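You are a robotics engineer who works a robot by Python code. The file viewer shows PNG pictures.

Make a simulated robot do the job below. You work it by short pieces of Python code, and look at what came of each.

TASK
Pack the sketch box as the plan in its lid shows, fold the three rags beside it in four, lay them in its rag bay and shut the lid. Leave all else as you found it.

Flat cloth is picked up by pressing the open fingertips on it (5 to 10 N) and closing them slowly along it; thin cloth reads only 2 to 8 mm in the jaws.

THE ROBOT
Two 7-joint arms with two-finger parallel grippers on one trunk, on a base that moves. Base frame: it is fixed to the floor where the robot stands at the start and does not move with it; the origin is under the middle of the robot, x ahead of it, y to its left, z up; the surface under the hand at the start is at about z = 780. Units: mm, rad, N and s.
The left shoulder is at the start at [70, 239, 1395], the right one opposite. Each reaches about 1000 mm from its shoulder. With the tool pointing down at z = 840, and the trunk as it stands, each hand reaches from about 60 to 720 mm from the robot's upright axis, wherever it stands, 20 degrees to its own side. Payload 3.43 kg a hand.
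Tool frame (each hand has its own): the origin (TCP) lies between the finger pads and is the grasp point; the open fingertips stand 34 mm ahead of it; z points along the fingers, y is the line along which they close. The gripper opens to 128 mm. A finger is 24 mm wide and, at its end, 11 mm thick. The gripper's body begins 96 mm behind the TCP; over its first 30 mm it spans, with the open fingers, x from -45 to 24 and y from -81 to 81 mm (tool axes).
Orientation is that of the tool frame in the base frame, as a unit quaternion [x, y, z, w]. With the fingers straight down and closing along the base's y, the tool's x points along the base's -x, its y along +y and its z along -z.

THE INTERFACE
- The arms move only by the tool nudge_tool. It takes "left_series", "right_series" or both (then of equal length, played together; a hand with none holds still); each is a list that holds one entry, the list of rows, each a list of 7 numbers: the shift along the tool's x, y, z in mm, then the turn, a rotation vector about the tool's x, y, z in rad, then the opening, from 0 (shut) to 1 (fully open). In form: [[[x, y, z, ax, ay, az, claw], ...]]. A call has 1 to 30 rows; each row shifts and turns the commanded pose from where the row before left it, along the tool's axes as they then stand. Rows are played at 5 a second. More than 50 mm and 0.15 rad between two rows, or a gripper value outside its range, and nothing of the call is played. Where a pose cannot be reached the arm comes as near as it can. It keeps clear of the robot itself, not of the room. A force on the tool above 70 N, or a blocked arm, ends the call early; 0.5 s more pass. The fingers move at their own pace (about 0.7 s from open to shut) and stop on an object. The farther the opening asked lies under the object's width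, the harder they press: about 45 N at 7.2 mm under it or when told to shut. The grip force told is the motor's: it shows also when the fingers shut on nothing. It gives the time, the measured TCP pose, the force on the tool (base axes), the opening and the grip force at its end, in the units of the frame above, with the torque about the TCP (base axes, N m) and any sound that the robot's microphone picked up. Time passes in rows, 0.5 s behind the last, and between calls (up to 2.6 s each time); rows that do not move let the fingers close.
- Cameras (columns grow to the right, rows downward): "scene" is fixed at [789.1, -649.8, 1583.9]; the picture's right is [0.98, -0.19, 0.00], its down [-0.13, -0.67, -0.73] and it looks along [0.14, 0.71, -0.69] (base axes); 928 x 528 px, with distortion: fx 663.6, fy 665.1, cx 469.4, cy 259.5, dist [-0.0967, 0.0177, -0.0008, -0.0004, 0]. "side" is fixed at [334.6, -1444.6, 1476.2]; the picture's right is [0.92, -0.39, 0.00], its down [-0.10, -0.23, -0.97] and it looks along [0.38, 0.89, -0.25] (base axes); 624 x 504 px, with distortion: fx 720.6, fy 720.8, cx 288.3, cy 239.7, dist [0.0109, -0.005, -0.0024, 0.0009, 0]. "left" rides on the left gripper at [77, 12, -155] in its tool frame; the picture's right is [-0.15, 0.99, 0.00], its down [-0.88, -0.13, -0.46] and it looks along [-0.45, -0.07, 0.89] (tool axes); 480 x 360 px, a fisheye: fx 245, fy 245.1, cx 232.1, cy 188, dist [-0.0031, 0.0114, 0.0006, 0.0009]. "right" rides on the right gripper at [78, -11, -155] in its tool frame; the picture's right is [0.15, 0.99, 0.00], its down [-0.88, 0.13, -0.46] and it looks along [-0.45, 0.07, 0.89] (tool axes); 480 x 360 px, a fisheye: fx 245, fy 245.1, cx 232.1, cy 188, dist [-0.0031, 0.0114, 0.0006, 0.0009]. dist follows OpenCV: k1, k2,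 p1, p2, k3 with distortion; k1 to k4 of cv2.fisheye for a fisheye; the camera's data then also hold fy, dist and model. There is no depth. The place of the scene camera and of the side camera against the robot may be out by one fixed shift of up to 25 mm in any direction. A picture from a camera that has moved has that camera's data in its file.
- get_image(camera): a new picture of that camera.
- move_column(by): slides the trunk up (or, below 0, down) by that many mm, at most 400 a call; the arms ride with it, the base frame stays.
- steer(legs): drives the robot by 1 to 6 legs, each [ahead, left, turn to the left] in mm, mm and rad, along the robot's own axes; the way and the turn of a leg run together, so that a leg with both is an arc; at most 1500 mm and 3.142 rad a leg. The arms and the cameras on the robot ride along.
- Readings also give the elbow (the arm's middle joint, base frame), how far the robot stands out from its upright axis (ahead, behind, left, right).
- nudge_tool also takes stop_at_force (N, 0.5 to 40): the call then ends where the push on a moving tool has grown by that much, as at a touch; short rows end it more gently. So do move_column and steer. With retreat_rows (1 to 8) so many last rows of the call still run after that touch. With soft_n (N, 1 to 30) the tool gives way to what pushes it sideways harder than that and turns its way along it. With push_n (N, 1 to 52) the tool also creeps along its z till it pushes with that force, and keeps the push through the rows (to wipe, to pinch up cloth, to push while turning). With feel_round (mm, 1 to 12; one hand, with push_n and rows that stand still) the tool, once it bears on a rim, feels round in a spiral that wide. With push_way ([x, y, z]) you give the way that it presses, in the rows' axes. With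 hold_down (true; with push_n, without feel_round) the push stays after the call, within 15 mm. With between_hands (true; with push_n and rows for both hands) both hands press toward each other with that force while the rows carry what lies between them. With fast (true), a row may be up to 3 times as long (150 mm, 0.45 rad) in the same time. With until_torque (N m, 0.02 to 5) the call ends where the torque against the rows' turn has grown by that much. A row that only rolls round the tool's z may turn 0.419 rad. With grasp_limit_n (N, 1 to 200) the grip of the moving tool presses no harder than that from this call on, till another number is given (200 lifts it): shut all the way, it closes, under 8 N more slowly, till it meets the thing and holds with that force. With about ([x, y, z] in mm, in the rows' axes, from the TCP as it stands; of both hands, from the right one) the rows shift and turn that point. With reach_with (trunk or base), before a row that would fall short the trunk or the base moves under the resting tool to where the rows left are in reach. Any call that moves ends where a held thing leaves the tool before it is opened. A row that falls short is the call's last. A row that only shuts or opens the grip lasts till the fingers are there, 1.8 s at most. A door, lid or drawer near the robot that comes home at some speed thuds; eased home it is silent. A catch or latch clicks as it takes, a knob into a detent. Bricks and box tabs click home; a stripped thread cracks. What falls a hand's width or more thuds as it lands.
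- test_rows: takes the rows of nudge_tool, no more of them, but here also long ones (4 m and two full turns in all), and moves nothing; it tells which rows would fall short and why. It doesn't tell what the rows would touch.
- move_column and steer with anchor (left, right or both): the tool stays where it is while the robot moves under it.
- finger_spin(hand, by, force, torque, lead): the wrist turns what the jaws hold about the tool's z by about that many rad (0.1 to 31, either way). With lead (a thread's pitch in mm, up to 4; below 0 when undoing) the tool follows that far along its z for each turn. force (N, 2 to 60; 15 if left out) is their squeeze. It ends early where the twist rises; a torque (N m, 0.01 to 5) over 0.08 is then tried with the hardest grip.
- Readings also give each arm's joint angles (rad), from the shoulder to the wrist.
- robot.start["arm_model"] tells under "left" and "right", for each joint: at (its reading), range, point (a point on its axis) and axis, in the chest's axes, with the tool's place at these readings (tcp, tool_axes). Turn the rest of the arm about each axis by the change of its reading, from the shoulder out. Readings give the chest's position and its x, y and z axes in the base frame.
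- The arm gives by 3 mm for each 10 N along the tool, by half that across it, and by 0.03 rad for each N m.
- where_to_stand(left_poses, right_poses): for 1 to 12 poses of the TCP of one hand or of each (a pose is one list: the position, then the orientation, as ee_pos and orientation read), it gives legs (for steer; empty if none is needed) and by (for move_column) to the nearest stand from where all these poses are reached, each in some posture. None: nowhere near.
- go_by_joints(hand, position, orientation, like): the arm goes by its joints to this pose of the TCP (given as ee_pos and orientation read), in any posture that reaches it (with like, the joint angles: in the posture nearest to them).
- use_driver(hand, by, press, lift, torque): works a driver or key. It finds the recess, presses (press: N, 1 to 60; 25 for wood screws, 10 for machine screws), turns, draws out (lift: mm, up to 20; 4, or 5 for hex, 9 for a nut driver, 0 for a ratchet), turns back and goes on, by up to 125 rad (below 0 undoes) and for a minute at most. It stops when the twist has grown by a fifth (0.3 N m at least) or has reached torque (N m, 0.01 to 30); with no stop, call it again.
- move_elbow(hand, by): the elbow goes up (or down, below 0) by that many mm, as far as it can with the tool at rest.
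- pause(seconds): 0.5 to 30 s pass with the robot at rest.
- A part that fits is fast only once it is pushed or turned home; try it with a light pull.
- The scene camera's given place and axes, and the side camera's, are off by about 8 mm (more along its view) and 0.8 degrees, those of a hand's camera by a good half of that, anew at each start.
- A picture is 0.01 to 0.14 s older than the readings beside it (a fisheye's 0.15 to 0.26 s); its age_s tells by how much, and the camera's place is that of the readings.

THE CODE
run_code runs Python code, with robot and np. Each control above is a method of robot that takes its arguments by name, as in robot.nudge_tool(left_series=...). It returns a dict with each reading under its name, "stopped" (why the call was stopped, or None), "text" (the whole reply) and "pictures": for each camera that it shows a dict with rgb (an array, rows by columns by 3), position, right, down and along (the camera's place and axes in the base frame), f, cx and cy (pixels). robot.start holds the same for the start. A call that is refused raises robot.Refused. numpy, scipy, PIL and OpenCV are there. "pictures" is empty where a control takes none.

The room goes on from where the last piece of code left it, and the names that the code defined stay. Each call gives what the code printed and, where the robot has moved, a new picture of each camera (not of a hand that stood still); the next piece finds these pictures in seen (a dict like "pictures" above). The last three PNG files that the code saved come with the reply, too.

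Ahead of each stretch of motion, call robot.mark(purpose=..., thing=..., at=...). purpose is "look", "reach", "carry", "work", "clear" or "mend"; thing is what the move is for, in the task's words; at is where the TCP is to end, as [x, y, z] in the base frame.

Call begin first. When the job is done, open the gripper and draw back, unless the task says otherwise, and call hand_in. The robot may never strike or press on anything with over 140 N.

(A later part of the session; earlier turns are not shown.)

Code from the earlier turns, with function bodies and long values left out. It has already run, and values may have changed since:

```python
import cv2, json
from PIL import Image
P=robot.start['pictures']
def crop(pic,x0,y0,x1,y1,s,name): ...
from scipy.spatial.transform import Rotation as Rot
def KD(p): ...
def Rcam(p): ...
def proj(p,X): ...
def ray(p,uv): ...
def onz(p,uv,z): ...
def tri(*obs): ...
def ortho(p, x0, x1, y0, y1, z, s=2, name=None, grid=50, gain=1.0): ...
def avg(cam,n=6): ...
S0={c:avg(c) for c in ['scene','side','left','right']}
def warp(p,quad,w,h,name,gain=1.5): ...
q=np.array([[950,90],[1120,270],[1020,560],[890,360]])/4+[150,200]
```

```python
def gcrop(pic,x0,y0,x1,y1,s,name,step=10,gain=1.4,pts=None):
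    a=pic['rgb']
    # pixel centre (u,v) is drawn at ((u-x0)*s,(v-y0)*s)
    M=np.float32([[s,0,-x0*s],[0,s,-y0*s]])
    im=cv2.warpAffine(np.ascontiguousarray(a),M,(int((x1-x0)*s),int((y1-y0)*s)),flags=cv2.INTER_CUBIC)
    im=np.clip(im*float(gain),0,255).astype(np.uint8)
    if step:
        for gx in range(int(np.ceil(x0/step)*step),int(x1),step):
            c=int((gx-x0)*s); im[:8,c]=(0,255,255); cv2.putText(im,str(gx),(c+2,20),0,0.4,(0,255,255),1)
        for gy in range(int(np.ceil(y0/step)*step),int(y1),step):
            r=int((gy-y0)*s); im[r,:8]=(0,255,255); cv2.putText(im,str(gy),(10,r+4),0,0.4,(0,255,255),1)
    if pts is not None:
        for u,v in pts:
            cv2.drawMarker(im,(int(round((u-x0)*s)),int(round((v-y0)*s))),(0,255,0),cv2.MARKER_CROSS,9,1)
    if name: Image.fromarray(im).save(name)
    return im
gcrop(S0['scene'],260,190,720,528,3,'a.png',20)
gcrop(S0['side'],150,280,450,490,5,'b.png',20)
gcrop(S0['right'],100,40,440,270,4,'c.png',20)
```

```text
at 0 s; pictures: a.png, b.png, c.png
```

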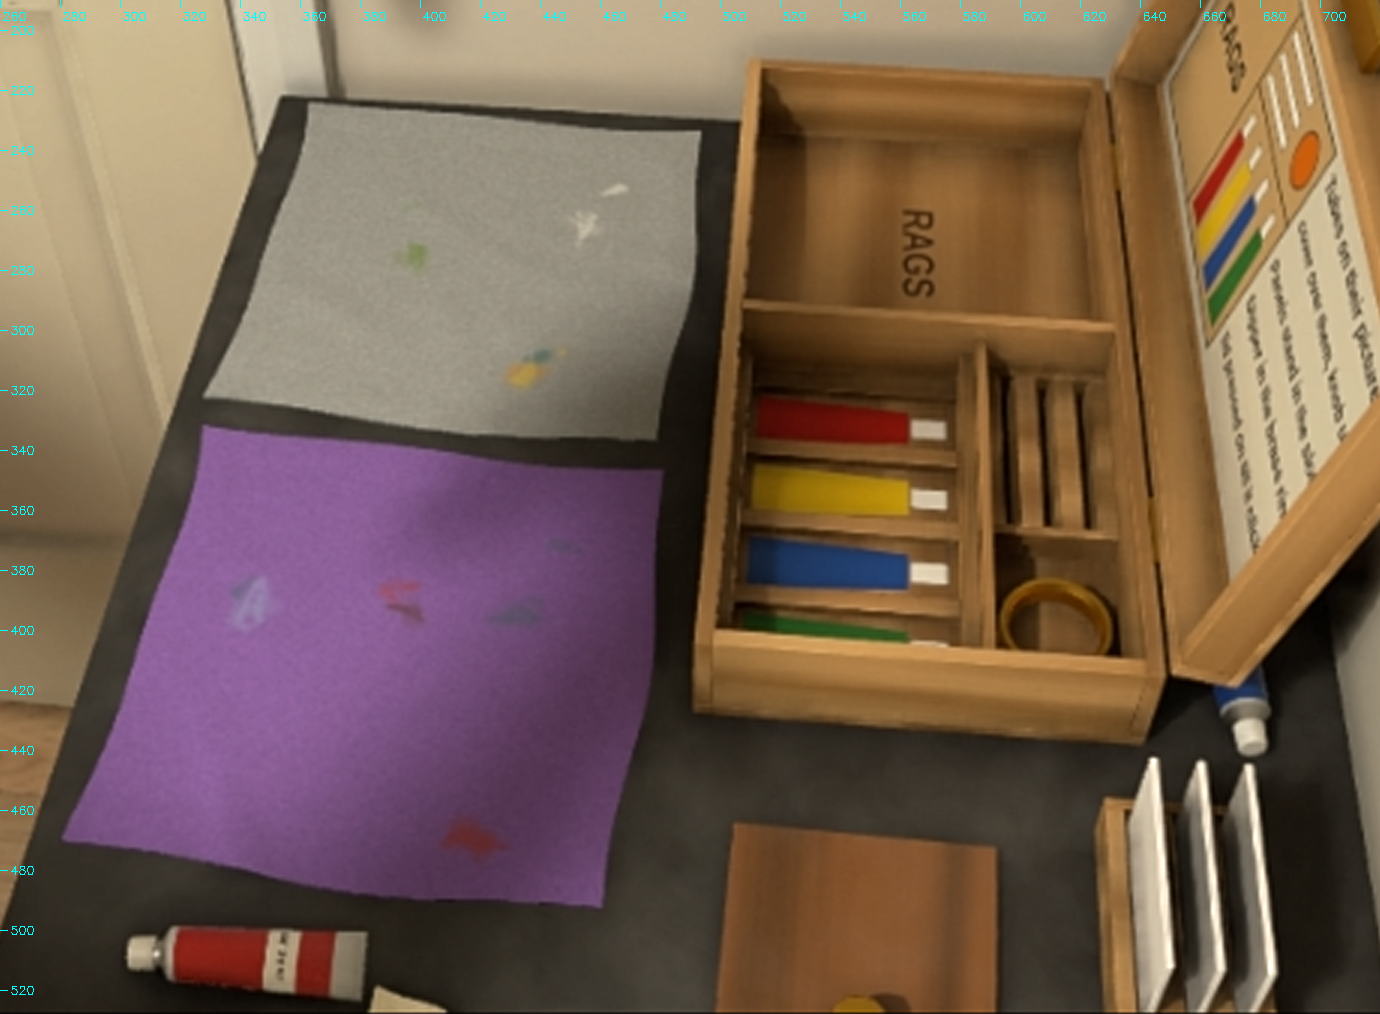

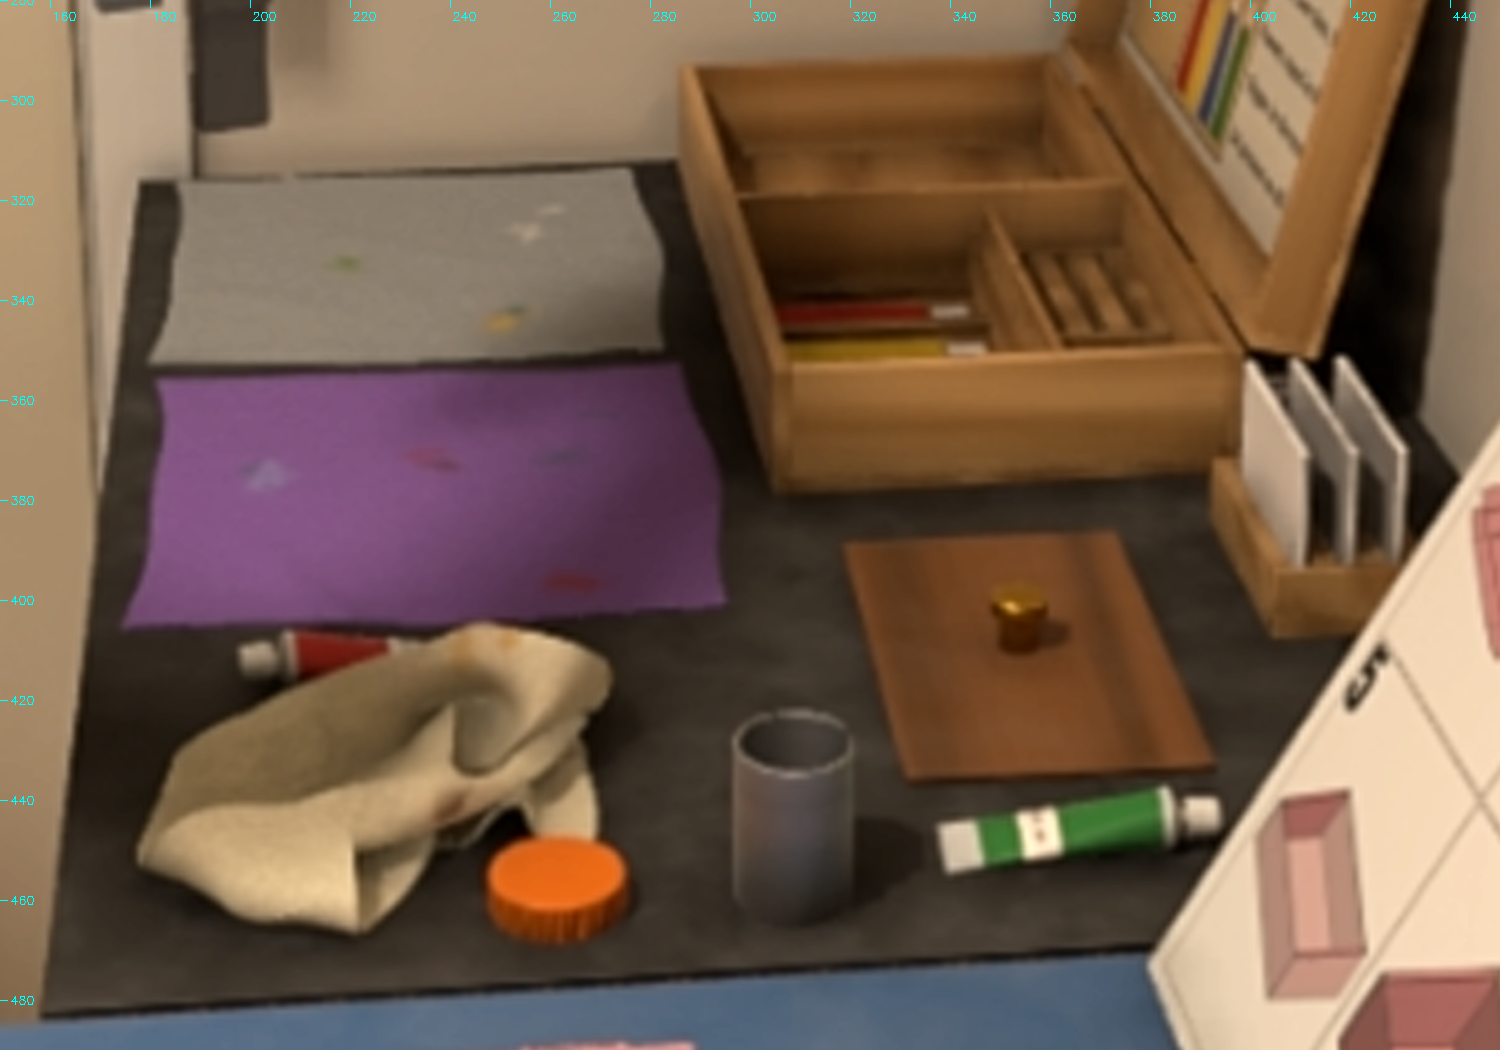

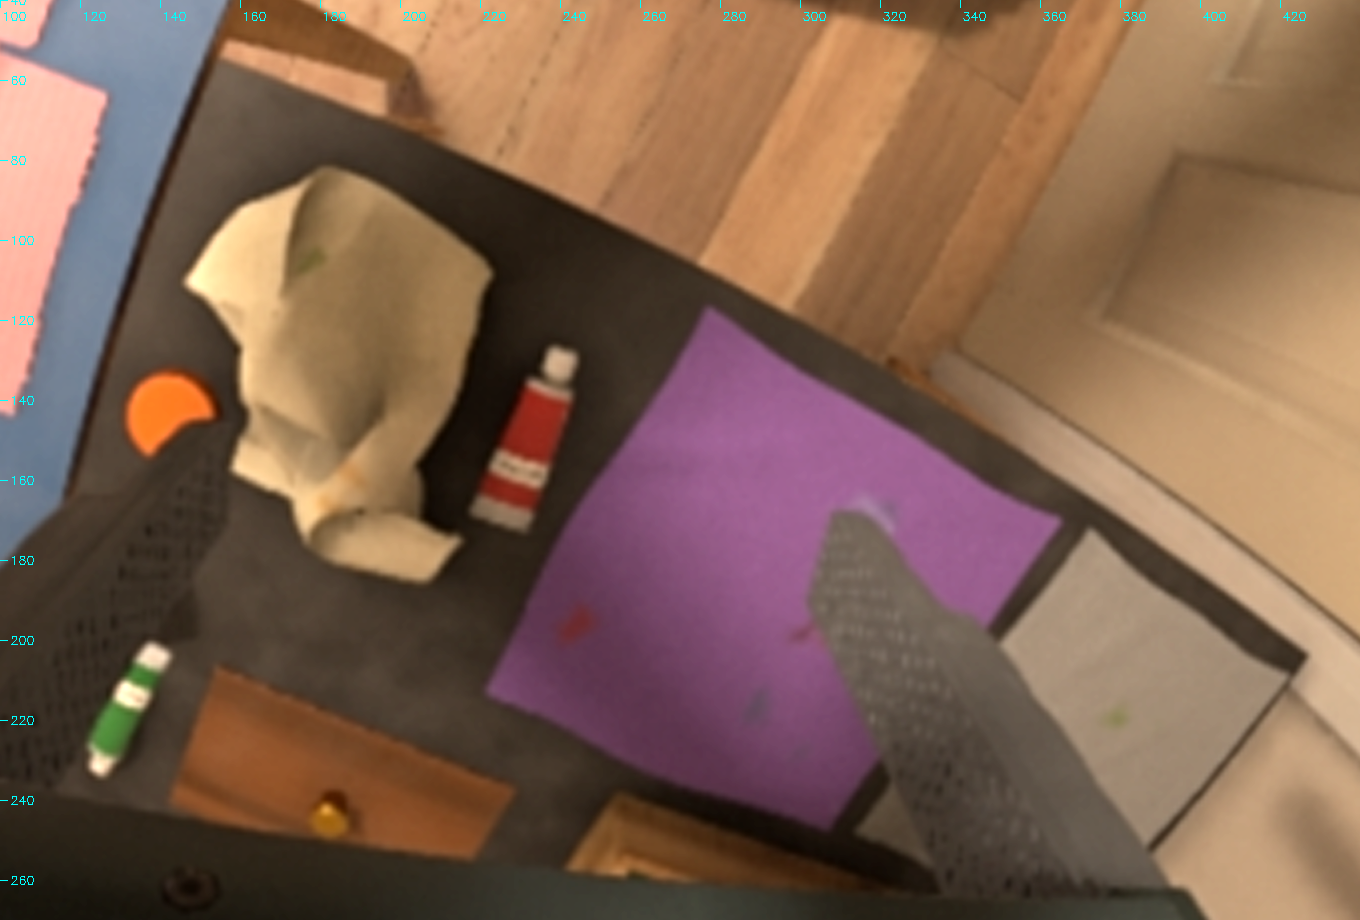

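```python
from scipy.optimize import least_squares
def sc(X,Y): return (260+X/3,190+Y/3)
def sd(X,Y): return (150+X/5,280+Y/5)
def rt(X,Y): return (100+X/4,40+Y/4)
def lf(X,Y): return ((X+.5)/5-.5,90+(Y+.5)/5-.5)
obs={
'tFL':dict(scene=sc(281,96),side=sd(140,181),right=rt(1308,655),left=lf(1367,202)),
'gFL':dict(scene=sc(308,103),side=sd(178,182),right=rt(1289,675),left=lf(1338,253)),
'gBL':dict(scene=sc(701,130),side=sd(630,168),left=lf(1214,770)),
'gBR':dict(scene=sc(657,440),side=sd(665,349),right=rt(855,832)),
'gFR':dict(scene=sc(203,398),side=sd(149,364),right=rt(1089,529),left=lf(692,160)),
'pFL':dict(scene=sc(203,425),side=sd(156,379),right=rt(1062,520),left=lf(646,171)),
'pBL':dict(scene=sc(664,470),side=sd(680,362),right=rt(830,831)),
'pBR':dict(scene=sc(602,908),side=sd(727,604),right=rt(485,692),left=lf(249,607)),
'pFR':dict(scene=sc(62,840),side=sd(122,629),right=rt(709,305),left=lf(176,140)),
'green':dict(scene=sc(414,255),side=sd(346,263),right=rt(1117,718),left=lf(976,429)),
'redst':dict(scene=sc(473,838),side=sd(570,583),right=rt(576,625),left=lf(263,508)),
'cFL':dict(scene=sc(735,823),side=sd(843,543),right=rt(515,790),left=lf(331,705)),
'cBL':dict(scene=sc(997,847),side=sd(1116,532)),
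'cFR':dict(side=sd(908,779),right=rt(217,666),left=lf(91,640)),
'bFRb':dict(scene=sc(694,712),side=sd(776,492),right=rt(617,793)),
'bFLt':dict(scene=sc(750,59),side=sd(680,65)),
'bFRt':dict(scene=sc(696,640),side=sd(773,364)),
'bBRt':dict(scene=sc(1165,672),side=sd(1243,346)),
'bBRb':dict(scene=sc(1143,745),side=sd(1230,472)),
}
flat=['tFL','gFL','gBL','gBR','gFR','pFL','pBL','pBR','pFR','green','redst']
def adj(p,d):
    q=dict(p); R=Rot.from_rotvec(d[3:]).as_matrix()
    q['position']=p['position']+d[:3]
    for k in ('right','down','along'): q[k]=R@p[k]
    return q
names=list(obs); cams=['scene','side','right','left']
X0=np.array([tri(*[(S0[c],uv) for c,uv in obs[n].items()])[0] for n in names])
def res(x):
    d=x[:24].reshape(4,6); sh=x[24:27]; zt=x[27]; X=x[28:].reshape(-1,3); r=[]
    C={c:adj(S0[c],d[i]+(np.r_[sh,0,0,0] if i<2 else 0)) for i,c in enumerate(cams)}
    for i,n in enumerate(names):
        for c,uv in obs[n].items(): r+=list((proj(C[c],X[i])[0]-uv)/0.4)
        if n in flat: r.append((X[i,2]-zt)/1.0)
    for i in range(4):
        k=1 if i<2 else 0.55
        r+=list(d[i,:3]/(5*k))+list(d[i,3:]/(0.008*k))
    r+=list(sh/12); r.append((zt-780)/10)
    return np.array(r)
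so=least_squares(res,np.r_[np.zeros(27),780,X0.ravel()],x_scale='jac')
x=so.x; d=x[:24].reshape(4,6)
print(so.cost,len(so.fun)); print(np.c_[d[:,:3],np.degrees(d[:,3:])],x[24:28])
DC={c:d[i]+(np.r_[x[24:27],0,0,0] if i<2 else 0) for i,c in enumerate(cams)}
C0={c:adj(S0[c],DC[c]) for c in cams}
PT={n:X for n,X in zip(names,x[28:].reshape(-1,3))}
for n in names: print(n,PT[n])
e=PT['bFLt']-PT['bFRt']; print(np.degrees(np.arctan2(-e[0],e[1])),np.linalg.norm(e))
e=PT['bBRt']-PT['bFRt']; print(np.degrees(np.arctan2(e[1],e[0])),np.linalg.norm(e))
```

```text
25.06770954966306 161
[[-0.4  0.9 -3.  -0.2  0.7 -0. ]
 [-0.   0.4 -1.4 -0.2  0.2  0.3]
 [-0.7 -1.7 -0.3 -0.2  0.   0.2]
 [ 0.8  1.3  1.5 -0.  -0.2 -0.2]] [ -2.5   7.7 -25.7 781.6]
tFL [748.5 291.9 780.8]
gFL [764.8 279.9 781.9]
gBL [988.2 206.8 782.1]
gBR [915.8 -15.1 781.2]
gFR [692.6  58.9 782. ]
pFL [691.7  40.1 782.1]
pBL [915.3 -34.  781.6]
pBR [ 842.5 -256.3  781.6]
pFR [ 620.  -181.6  781.4]
green [811.9 139.8 781.9]
redst [ 793.9 -213.9  781.2]
cFL [ 904.8 -230.7  784. ]
cBL [1011.  -264.9  784.1]
cFR [ 848.7 -404.9  782.9]
bFRb [ 900.3 -172.3  781.8]
bFLt [1014.5  201.   836.7]
bFRt [ 899.7 -173.4  840.2]
bBRt [1090.5 -229.1  838. ]
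bBRb [1090.  -229.2  780.5]
-17.044841444595736 391.5492125577898
-16.29165737519722 198.7641068677907
at 0 s; pictures: none, as the robot has not moved
```

```python
TH=np.radians(-17.0); O=np.array([748.5,291.9,0.])
RT=Rot.from_euler('z',TH).as_matrix()
def W(p): return np.array(p,float)@RT.T+O     # table -> base
def T(p): return (np.array(p,float)-O)@RT     # base -> table
def tcam(p):
    q=dict(p); q['position']=T(p['position'])
    for k in ('right','down','along'): q[k]=np.array(p[k])@RT
    return q
TC={c:tcam(C0[c]) for c in cams}
for n in names: print(n,T(PT[n]))
print('robot',T([0,0,0]))
ortho(TC['scene'],230,620,-620,20,785,2.2,'a.png',gain=1.5)
ortho(TC['left'],-50,650,-900,100,781,1.3,'b.png',gain=1.5)
ortho(TC['right'],-100,500,-1000,-300,781,1.8,'c.png',gain=1.5)
def sc2(X,Y): return (480+(X+.5)/3-.5,100+(Y+.5)/3-.5)
def sd2(X,Y): return (150+(X+.5)/4-.5,200+(Y+.5)/4-.5)
for n,a,b in [('lid top L inner',sc2(607,54),sd2(935,72)),('lid top R inner',sc2(741,655),sd2(1103,250)),('lid top R outer',sc2(823,665),sd2(1159,256)),('lid bot R outer',sc2(574,954),sd2(1055,603)),('lid bot R in',sc2(511,944),sd2(1000,598)),('tab',sc2(712,290),sd2(1038,135))]:
    print(n,tri((TC['scene'],a),(TC['side'],b)))
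for n,a,b in [('p1 far top',sc(1153,759),sd(1249,361)),('p2',sc(1201,762),sd(1295,359)),('p3',sc(1249,766),sd(1340,358)),('p1 near top',sc(1171,968),sd(1304,457)),('p2',sc(1221,971),sd(1352,453)),('p3',sc(1273,974),sd(1402,451)),('rack FL top',sc(1104,798),sd(1212,460)),('divider F',sc(743,304),sd(738,198)),('divider B',sc(1114,327),sd(1123,181)),('div2 L',sc(981,343),sd(988,208)),('redcap',sc(145,953),sd(260,659))]:
    print(n,tri((TC['scene'],a),(TC['side'],b)))
print('knob',tri((TC['right'],rt(330,818)),(TC['side'],sd(1019,601)),(TC['left'],lf(208,772))))
print('lid',tri((TC['right'],rt(170,416)),(TC['side'],sd(557,873))))
```

```text
tFL [ -0.   -0.  780.8]
gFL [ 19.1  -6.7 781.9]
gBL [254.1 -11.3 782.1]
gBR [ 249.7 -244.6  781.2]
gFR [  14.7 -239.2  782. ]
pFL [  19.3 -257.4  782.1]
pBL [ 254.8 -262.8  781.6]
pBR [ 250.2 -496.8  781.6]
pFR [  15.5 -490.4  781.4]
green [ 105.1 -126.9  781.9]
redst [ 191.3 -470.5  781.2]
cFL [ 302.3 -454.1  784. ]
cBL [ 413.8 -455.7  784.1]
cFR [ 299.6 -637.1  782.9]
bFRb [ 280.9 -399.5  781.8]
bFLt [280.9  -9.2 836.7]
bFRt [ 280.6 -400.7  840.2]
bBRt [ 479.4 -398.3  838. ]
bBRb [ 479.  -398.5  780.5]
robot [-630.5 -498.     0. ]
lid top L inner (array([ 531.9,   -7.3, 1030.6]), [array([0.3, 0. ]), array([-0.2,  0. ])])
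lid top R inner (array([ 528.2, -399.5, 1027.8]), [array([0.1, 0. ]), array([-0.1,  0. ])])
lid top R outer (array([ 558.7, -397.5, 1023.1]), [array([-0.3, -0. ]), array([ 0.1, -0. ])])
lid bot R outer (array([ 510.1, -399.2,  834.2]), [array([1.3, 0.3]), array([-0.8,  0. ])])
lid bot R in (array([ 481.6, -398.9,  838.3]), [array([0.4, 0.1]), array([-0.2,  0. ])])
tab (array([ 547.2, -203.5, 1038.3]), [array([-0.4, -0. ]), array([ 0.2, -0. ])])
p1 far top (array([ 467.7, -451.2,  854.8]), [array([0.6, 0.1]), array([-0.4,  0. ])])
p2 (array([ 486.8, -450.9,  854.6]), [array([0.6, 0.1]), array([-0.4,  0. ])])
p3 (array([ 505.8, -451. ,  854.2]), [array([0.4, 0.1]), array([-0.2,  0. ])])
p1 near top (array([ 467.5, -538.3,  853.2]), [array([0.1, 0. ]), array([-0.,  0.])])
p2 (array([ 486. , -538.6,  854. ]), [array([0.3, 0.1]), array([-0.1,  0. ])])
p3 (array([ 505.5, -538.3,  853.7]), [array([0.4, 0.1]), array([-0.2,  0. ])])
rack FL top (array([ 456.3, -442.6,  807.7]), [array([0.5, 0.1]), array([-0.3, -0. ])])
divider F (array([ 288.8, -198.9,  835.8]), [array([0.2, 0.1]), array([-0.1, -0. ])])
divider B (array([ 472.1, -199.2,  836.8]), [array([0.4, 0.1]), array([-0.3, -0. ])])
div2 L (array([ 406.5, -208.7,  829.5]), [array([-0.1, -0. ]), array([0.1, 0. ])])
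redcap (array([  68.9, -541.4,  792.3]), [array([0.2, 0.1]), array([-0.2, -0.1])])
knob (array([ 355.9, -546.8,  802.8]), [array([-0.2,  0.3]), array([-0.4,  0.2]), array([0.1, 0. ])])
lid (array([ 169.4, -700.8,  792. ]), [array([-0.1,  0.4]), array([-0.5,  0.2])])
at 0 s; pictures: a.png, b.png, c.png
```

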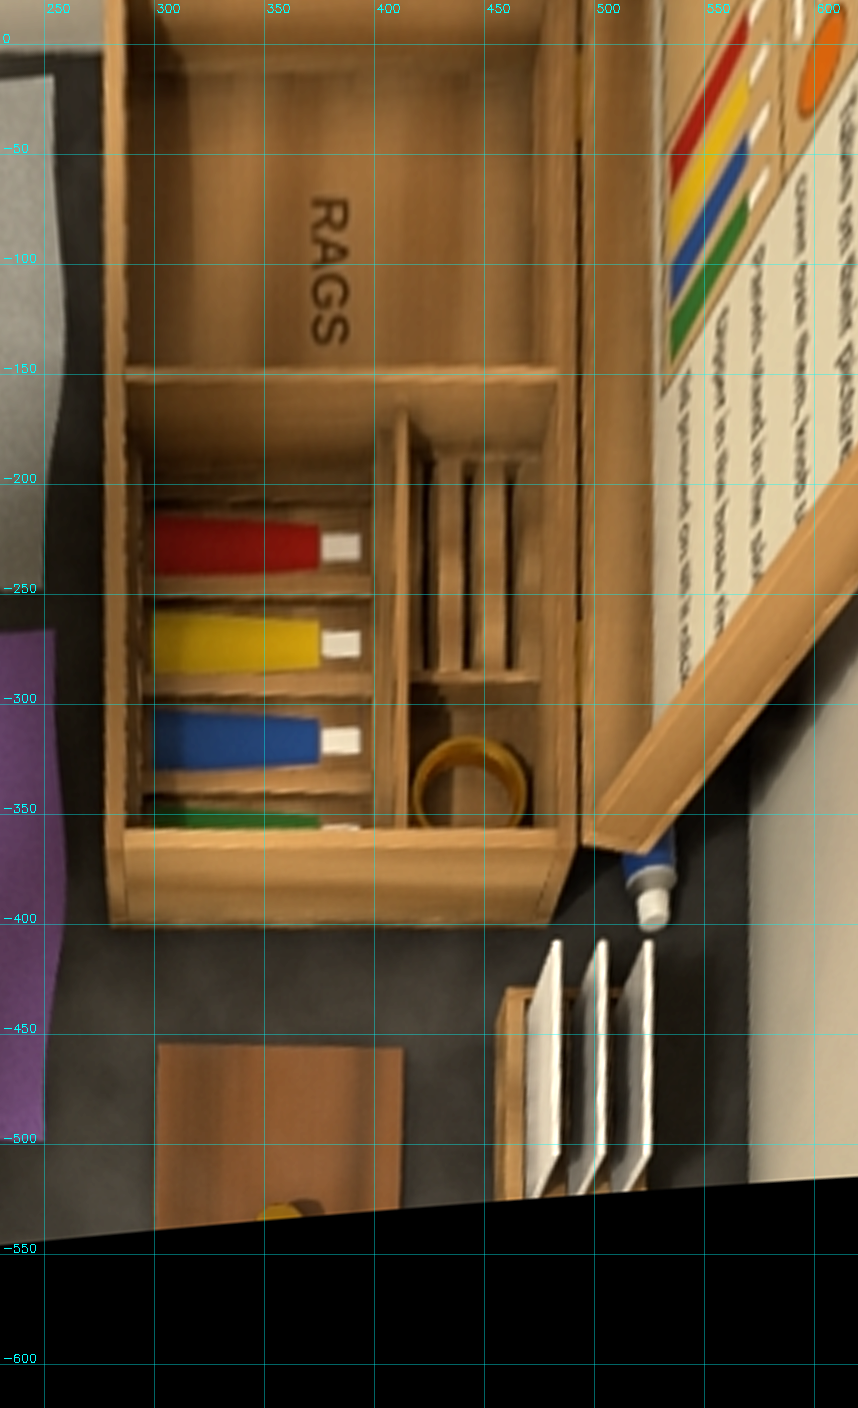

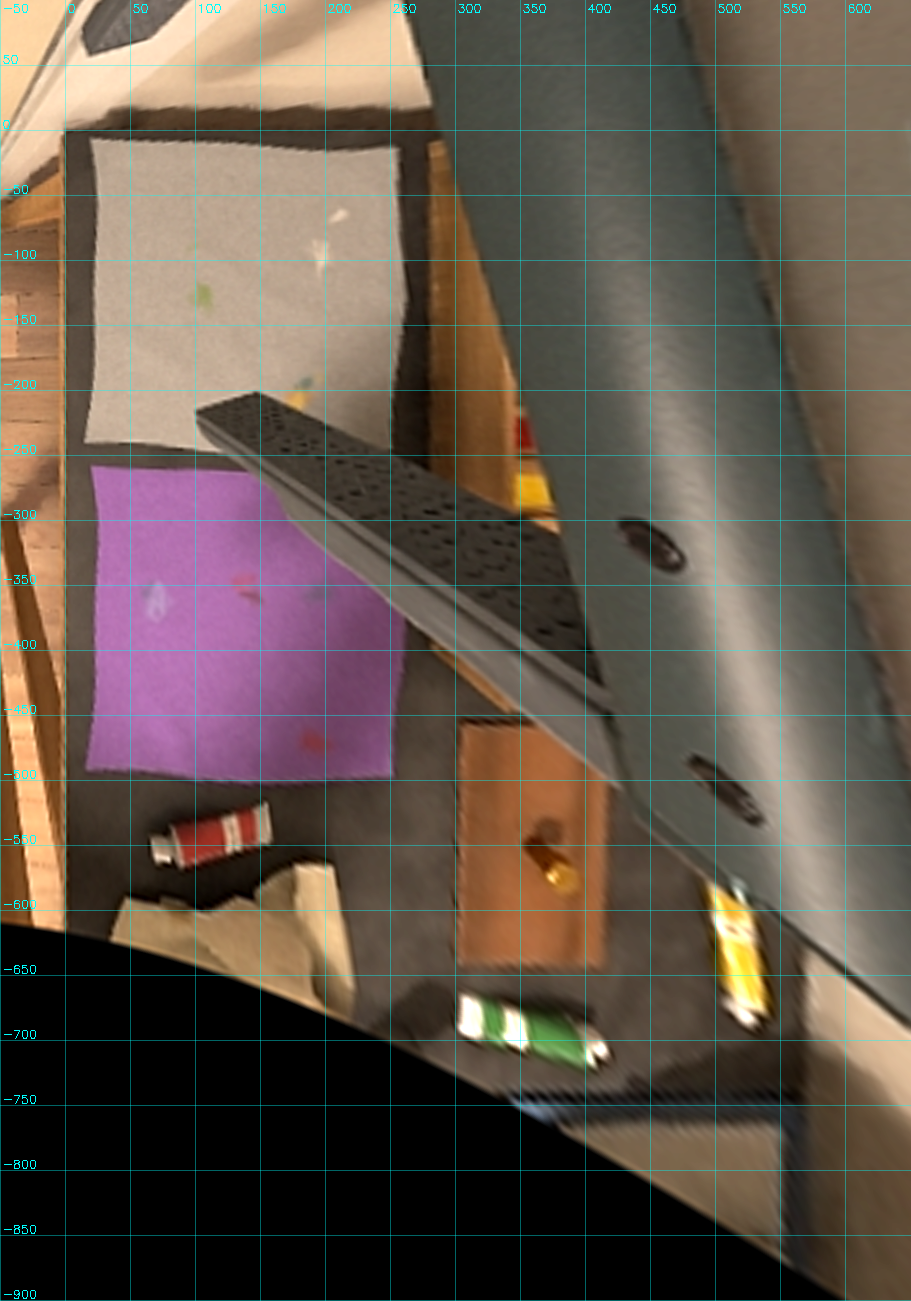

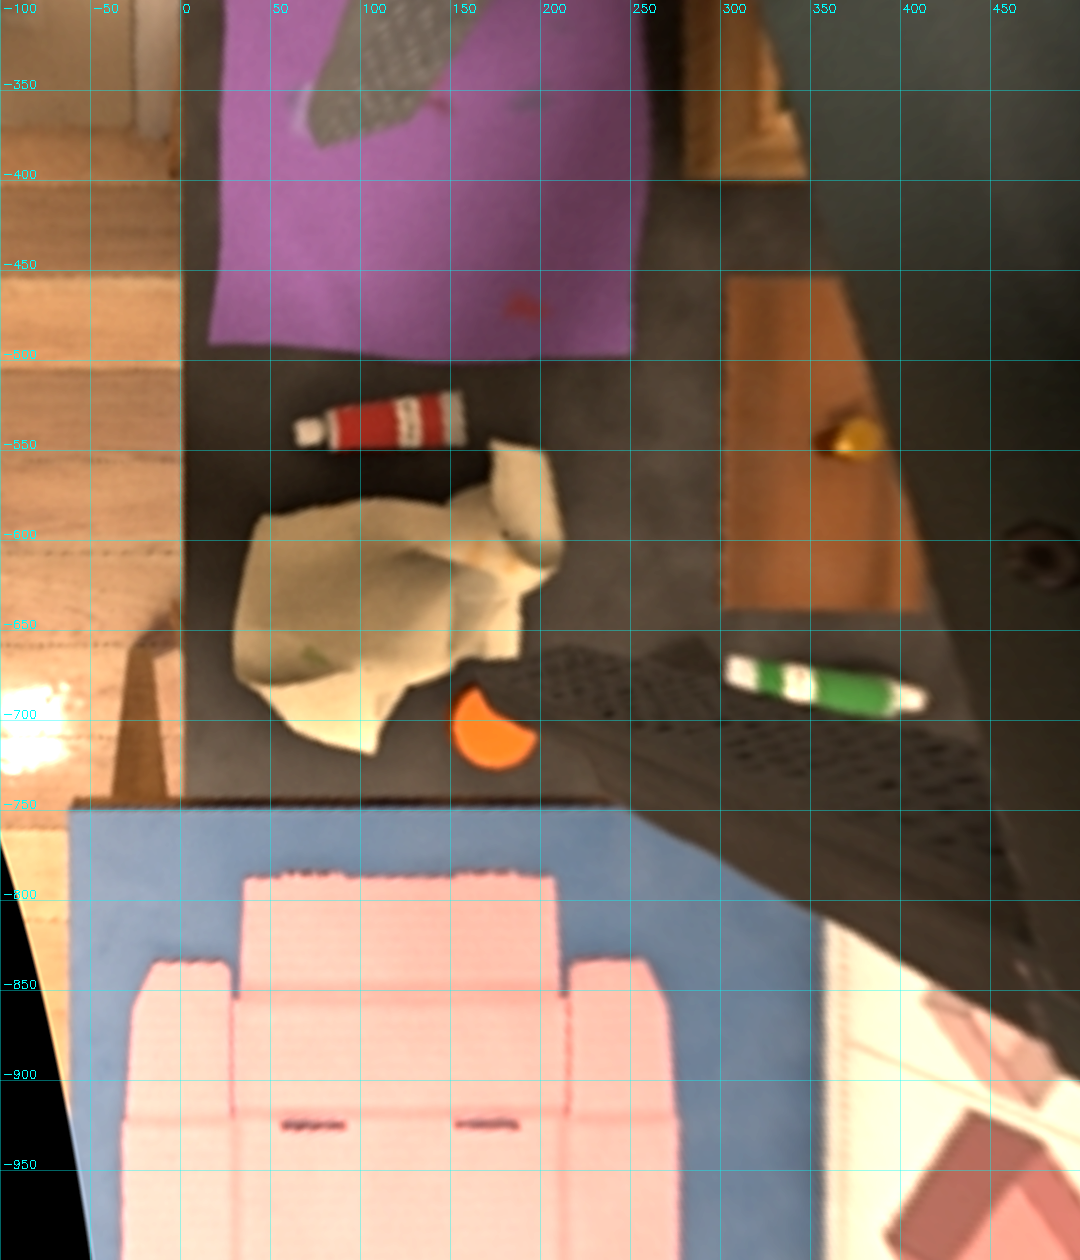

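```python
AM=robot.start['arm_model']
def fk_chest(h,q):
    m=AM[h]; R=np.eye(3); t=np.zeros(3); pts=[]; axs=[]
    for i in range(7):
        p=np.array(m['point'][i]); a=np.array(m['axis'][i]); a=a/np.linalg.norm(a)
        pts.append(R@p+t); axs.append(R@a)
        Ri=Rot.from_rotvec(a*(q[i]-m['at'][i])).as_matrix()
        t=R@(p-Ri@p)+t; R=R@Ri
    return R@np.array(m['tcp'])+t, R@np.array(m['tool_axes']).T, np.array(pts), np.array(axs)
st=robot.start
ch=np.array(st['chest position']); CA=np.array(st['chest axes']).T
for h in ('left','right'):
    p,R,pts,axs=fk_chest(h,st[h+'_joint angles'])
    print(h,CA@p+ch,st[h+'_ee_pos']); print(T(pts@CA.T+ch))
    p,R,pts,axs=fk_chest(h,np.zeros(7)); print('zero',p); print(pts); print(np.round(axs,2).tolist()); print(np.round(R,2).tolist())
def toolpts(h,L):
    R=Rot.from_quat(st[h+'_orientation']).as_matrix(); return np.array(L,float)@R.T+st[h+'_ee_pos']
L=[[x,y,z] for x in(-45,24) for y in(-81,81) for z in(-96,-126)]+[[x,y,34] for x in(-12,12) for y in(-64,64)]+[[77,0,-155],[0,0,-236],[0,0,-181]]
gcrop(C0['scene'],0,0,380,500,2.8,'a.png',20,pts=proj(C0['scene'],np.r_[toolpts('left',L),toolpts('right',L)]))
gcrop(C0['side'],0,90,260,330,5,'b.png',20,pts=proj(C0['side'],np.r_[toolpts('left',L),toolpts('right',L)]))
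ortho(TC['right'],-700,100,-900,100,0,1.0,'c.png',gain=1.2,grid=100)
```

```text
left [ 709.6  222.8 1042.8] [714.3, 221.8, 1039.0]
[[-611.3 -321.4 1394.9]
 [-633.5 -248.5 1394.8]
 [-550.5 -188.8 1317.1]
 [-332.2  -57.4 1155.5]
 [-222.1  -52.8 1178.4]
 [ -18.   -78.3 1278.8]
 [ -17.8  -78.1 1223.8]]
zero [   68.2   239.7 -1000.4]
[[  63.5  164.     0.6]
 [  63.5  240.2    0.5]
 [  64.1  240.2 -127.9]
 [  98.2  240.  -427.7]
 [  66.   239.9 -535.5]
 [  67.1  239.9 -764.4]
 [  67.4  239.8 -819.4]]
[[0.0, -1.0, 0.0], [1.0, 0.0, 0.0], [-0.0, 0.0, 1.0], [0.0, -1.0, 0.0], [-0.0, 0.0, 1.0], [0.0, -1.0, 0.0], [-0.0, 0.0, 1.0]]
[[-1.0, 0.0, 0.0], [0.0, 1.0, -0.0], [-0.0, -0.0, -1.0]]
right [ 626.8 -261.5 1074.3] [631.7, -261.6, 1071.5]
[[-515.8 -633.7 1394.9]
 [-493.5 -706.5 1394.9]
 [-385.1 -760.1 1351.4]
 [-116.3 -857.2 1255.1]
 [ -45.  -770.8 1265.7]
 [  44.7 -565.  1310.3]
 [  44.9 -564.9 1255.3]]
zero [   68.   -239.1 -1000.1]
[[  63.5 -162.6    0.8]
 [  63.5 -238.7    0.8]
 [  64.1 -238.8 -127.7]
 [  98.1 -238.9 -427.4]
 [  66.  -239.  -535.3]
 [  67.  -239.  -764.1]
 [  67.2 -239.1 -819.1]]
[[0.0, -1.0, 0.0], [-1.0, -0.0, -0.0], [0.0, -0.0, -1.0], [0.0, -1.0, 0.0], [0.0, -0.0, -1.0], [0.0, -1.0, 0.0], [0.0, -0.0, -1.0]]
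[[-1.0, -0.0, 0.0], [-0.0, 1.0, -0.0], [-0.0, -0.0, -1.0]]
at 0 s; pictures: a.png, b.png, c.png
```

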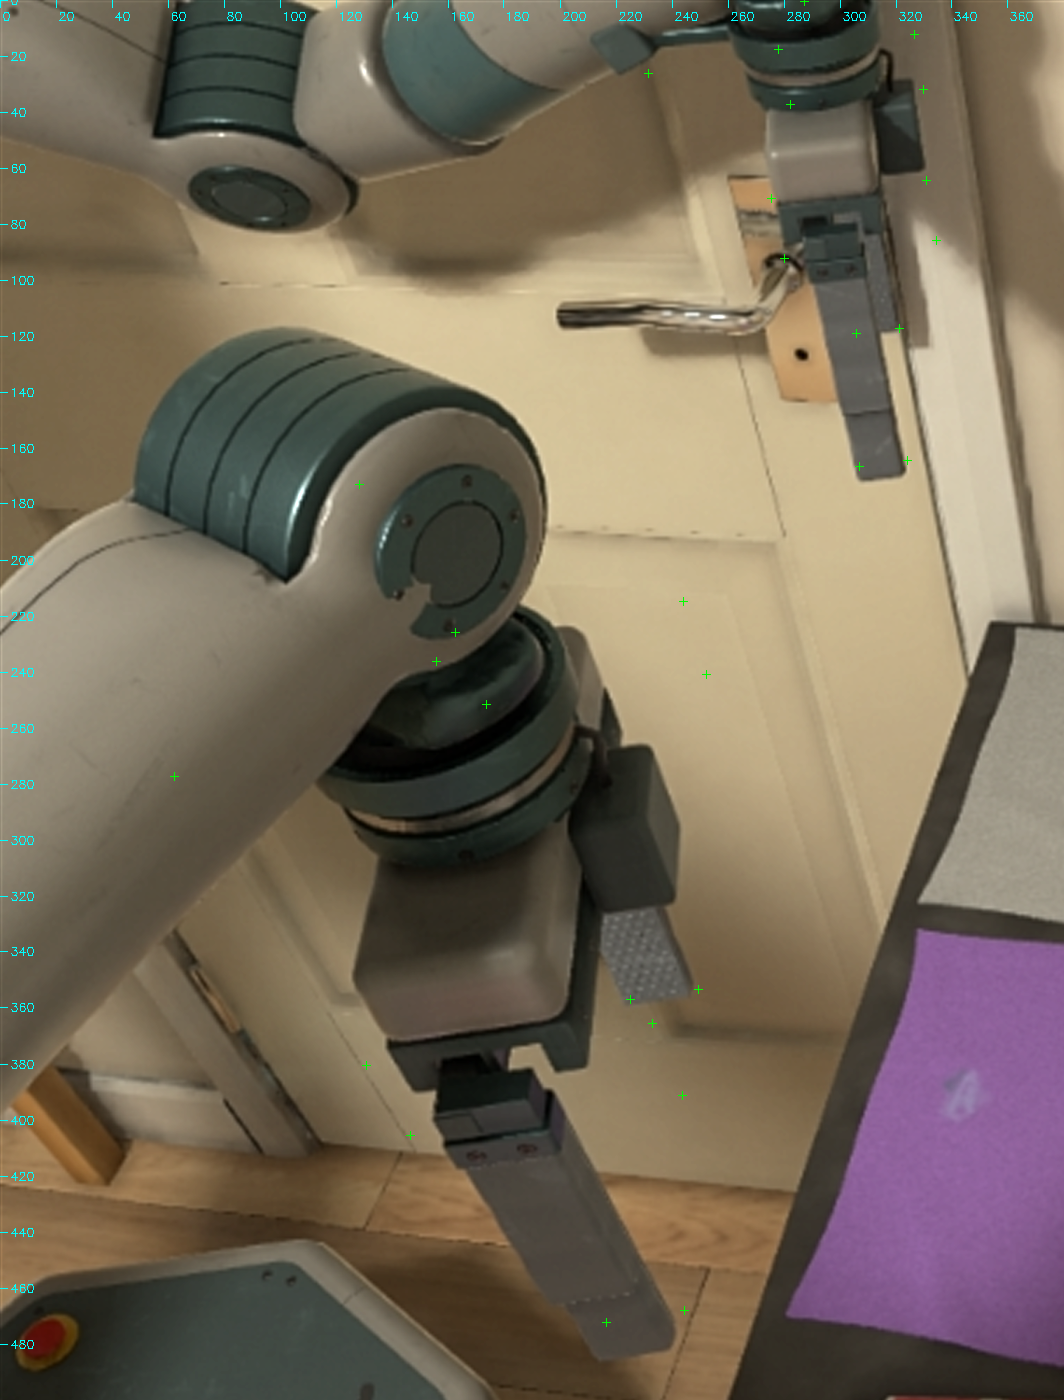

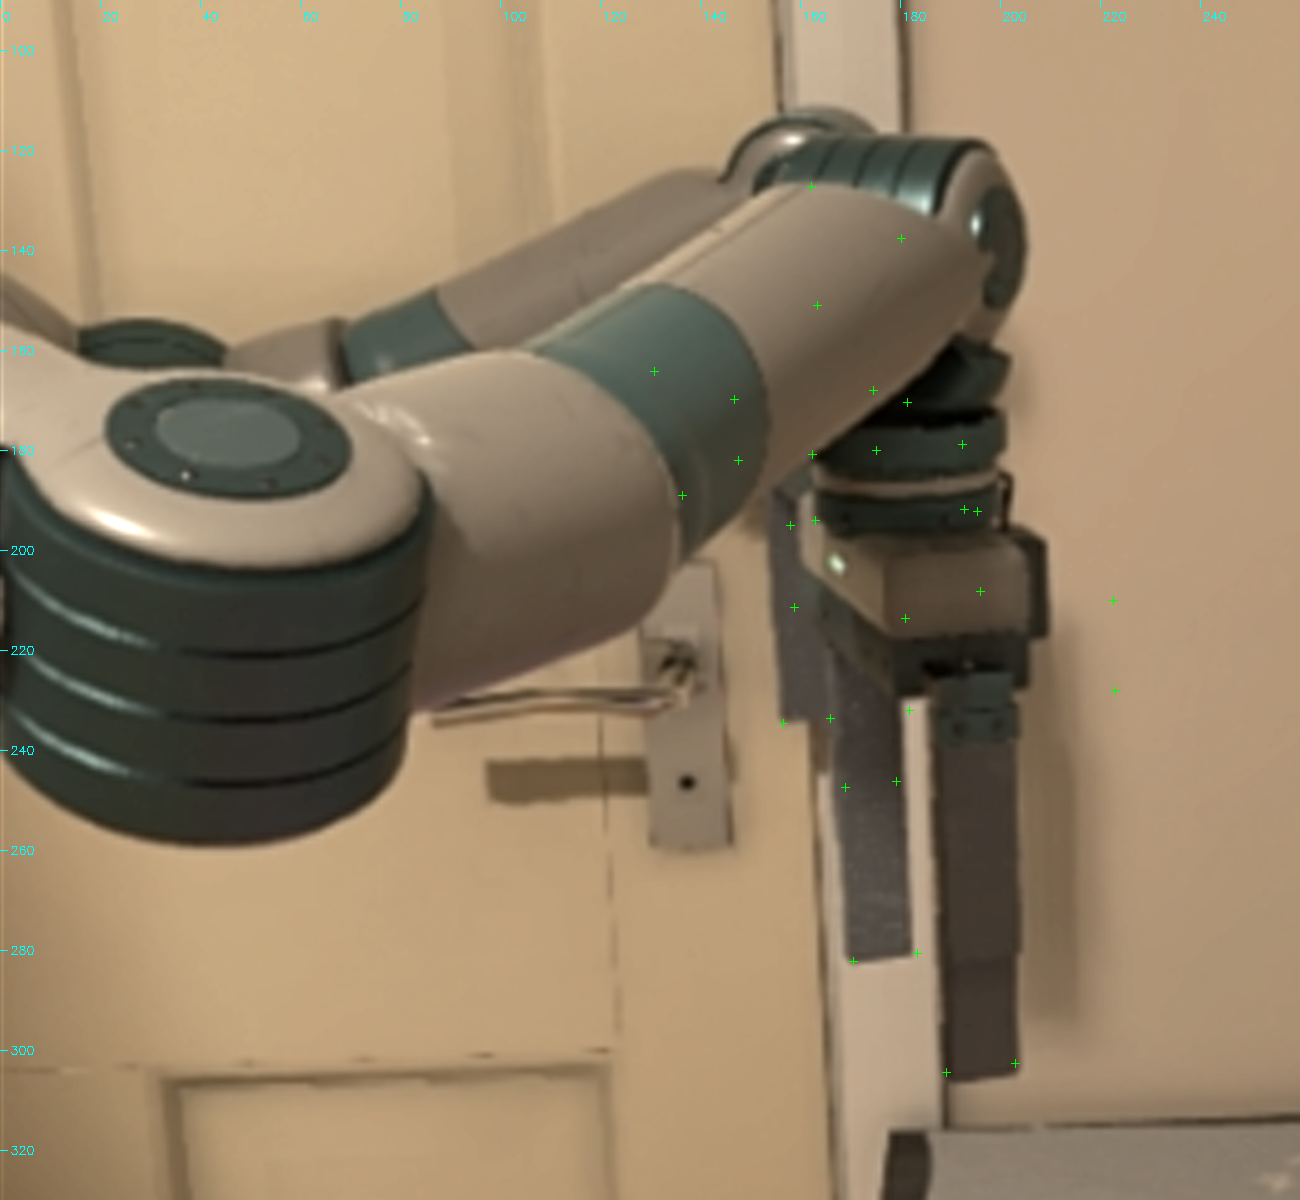

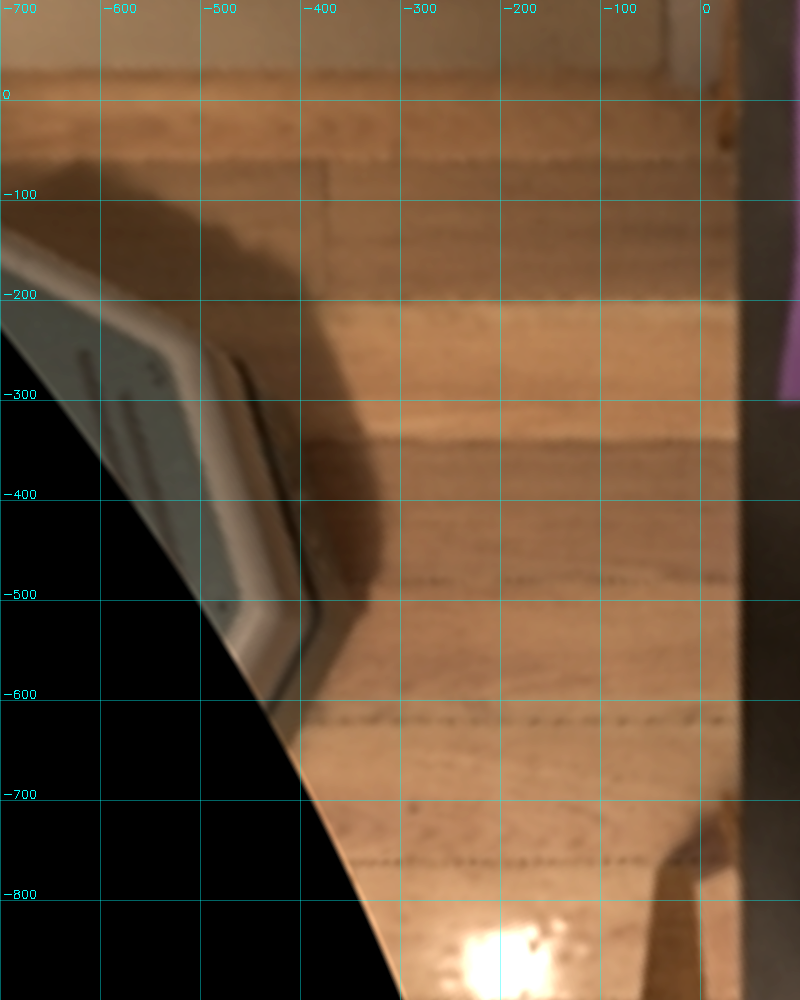

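```python
print('card corner',onz(TC['side'],(380,473),781))
last=dict(robot.start)
def upd(r):
    global last
    for k,v in r.items():
        if k!='pictures': last[k]=v
    return r
def pose(h):
    return T(last[h+'_ee_pos']), RT.T@Rot.from_quat(last[h+'_orientation']).as_matrix()
def show(h):
    p,R=pose(h)
    print(h,'tcp',p,'z',np.round(R[:,2],3).tolist(),'y',np.round(R[:,1],3).tolist(),'w',last[h+'_gripper_width'],'gf',last[h+'_grip_force'],'F',np.array(last[h+'_ft_force'])@RT,'elbow',T(last[h+'_elbow']),'q',np.round(last[h+'_joint angles'],2).tolist())
def mark(purpose,thing,at): robot.mark(purpose=purpose,thing=thing,at=[float(v) for v in W(at)])
def leg_to(u,v,hd):
    x,y,a=last['robot x, y, heading']; g=W([u,v,0])[:2]; da=TH+hd-a
    d=np.array([[np.cos(a),np.sin(a)],[-np.sin(a),np.cos(a)]])@(g-[x,y])
    V=np.eye(2) if abs(da)<1e-6 else np.array([[np.sin(da),-(1-np.cos(da))],[1-np.cos(da),np.sin(da)]])/da
    t=np.linalg.solve(V,d); return [float(t[0]),float(t[1]),float(da)]
lg=leg_to(-250,-440,0); print(lg)
mark('reach','sketch box',[464,-218,1039])
r=upd(robot.steer(legs=[lg])); print(r['text'])
print(T(list(last['robot x, y, heading'][:2])+[0])); show('left'); show('right')
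```

```text
card corner [[ 359.8 -757.5  781. ]]
[385.0291639224743, 2.6065683101070736, -0.29070597283903604]
time_s: 2.9
left_ee_pos: [1126.5, -48.0, 1038.5]
left_orientation: [0.146, 0.989, 0.003, -0.001]
left_ft_force: [0.7, 0.2, 0.4]
left_moment: [-0.02, 0.11, 0.0]
left_gripper_width: 128.1
left_grip_force: 0.1
left_joint angles: [0.894, 0.258, -0.483, 1.314, 0.592, -2.025, 0.422]
left_elbow: [871.0, 147.0, 1155.0]
right_ee_pos: [907.6, -487.5, 1071.0]
right_orientation: [0.147, 0.989, 0.002, -0.001]
right_ft_force: [0.3, 0.1, 0.2]
right_moment: [-0.03, 0.04, 0.01]
right_gripper_width: 128.1
right_grip_force: 0.0
right_joint angles: [1.112, 0.705, -1.091, 1.688, -1.901, 1.766, -2.274]
right_elbow: [604.9, -639.0, 1255.0]
trunk travel left (down, up): [-875.0, 65.0]
robot x, y, heading: [378.1, -51.0, -0.292]
stands out: [770.0, 300.0, 410.0, 580.0]
chest position: [386.2, -57.2, 1394.5]
chest axes: [[0.9573, -0.2891, -0.0065], [0.2891, 0.9573, 0.0008], [0.006, -0.0026, 1.0]]
[-254.  -436.2    0. ]
left tcp [ 460.9 -214.5 1038.5] z [-0.003, 0.006, -1.0] y [-0.004, 1.0, 0.006] w 128.1 gf 0.1 F [0.6 0.4 0.4] elbow [ 159.5 -102.8 1155. ] q [0.89, 0.26, -0.48, 1.31, 0.59, -2.02, 0.42]
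right tcp [ 380.  -698.8 1071. ] z [-0.003, 0.004, -1.0] y [-0.002, 1.0, 0.004] w 128.1 gf 0.0 F [0.3 0.2 0.2] elbow [ 134.8 -932.2 1255. ] q [1.11, 0.7, -1.09, 1.69, -1.9, 1.77, -2.27]
at 3 s; pictures: scene, right, left, side
```

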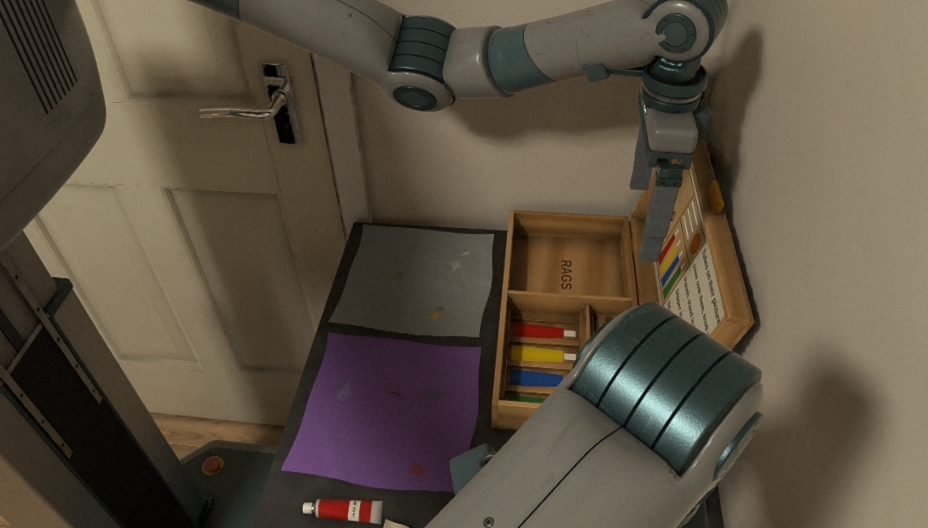

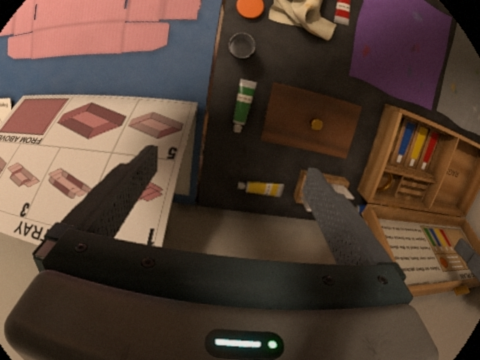

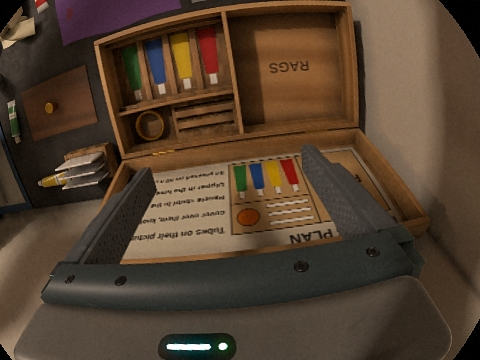

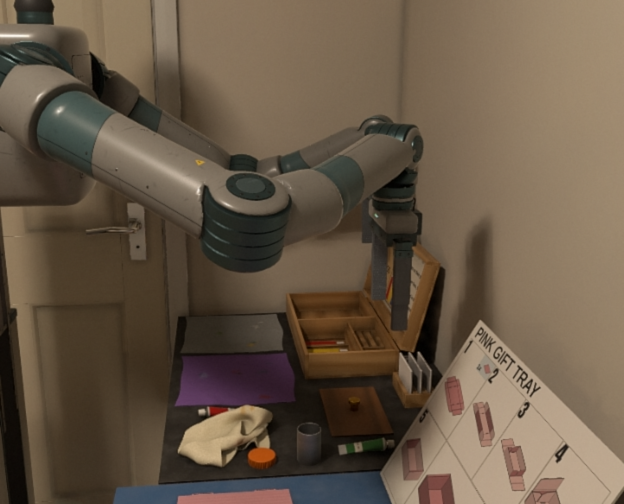

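```python
S1={c:avg(c,12) for c in ['left','right']}
gcrop(S1['left'],0,0,300,260,5,'a.png',20)
gcrop(S1['right'],180,0,480,260,5,'b.png',20,gain=1.7)
def plane_view(p,org,ex,ey,w,h,s,name,gain=1.5):
    X,Y=np.meshgrid(np.arange(0,w,1/s),np.arange(0,h,1/s))
    Pn=np.array(org)+X.reshape(-1,1)*np.array(ex)+Y.reshape(-1,1)*np.array(ey)
    uv=proj(p,Pn).astype(np.float32)
    im=cv2.remap(np.ascontiguousarray(p['rgb']),uv[:,0].reshape(X.shape),uv[:,1].reshape(X.shape),cv2.INTER_CUBIC)
    im=np.clip(im*float(gain),0,255).astype(np.uint8)
    if name: Image.fromarray(im).save(name)
    return im
a=plane_view(tcam(S1['right']),[553,0,1026],[0,-1,0],[-.25,0,-.968],410,200,3,None)
b=plane_view(tcam(S1['left']),[553,0,1026],[0,-1,0],[-.25,0,-.968],410,200,3,None)
Image.fromarray(np.r_[a,b]).save('c.png')
```

```text
at 3 s; pictures: a.png, b.png, c.png
```

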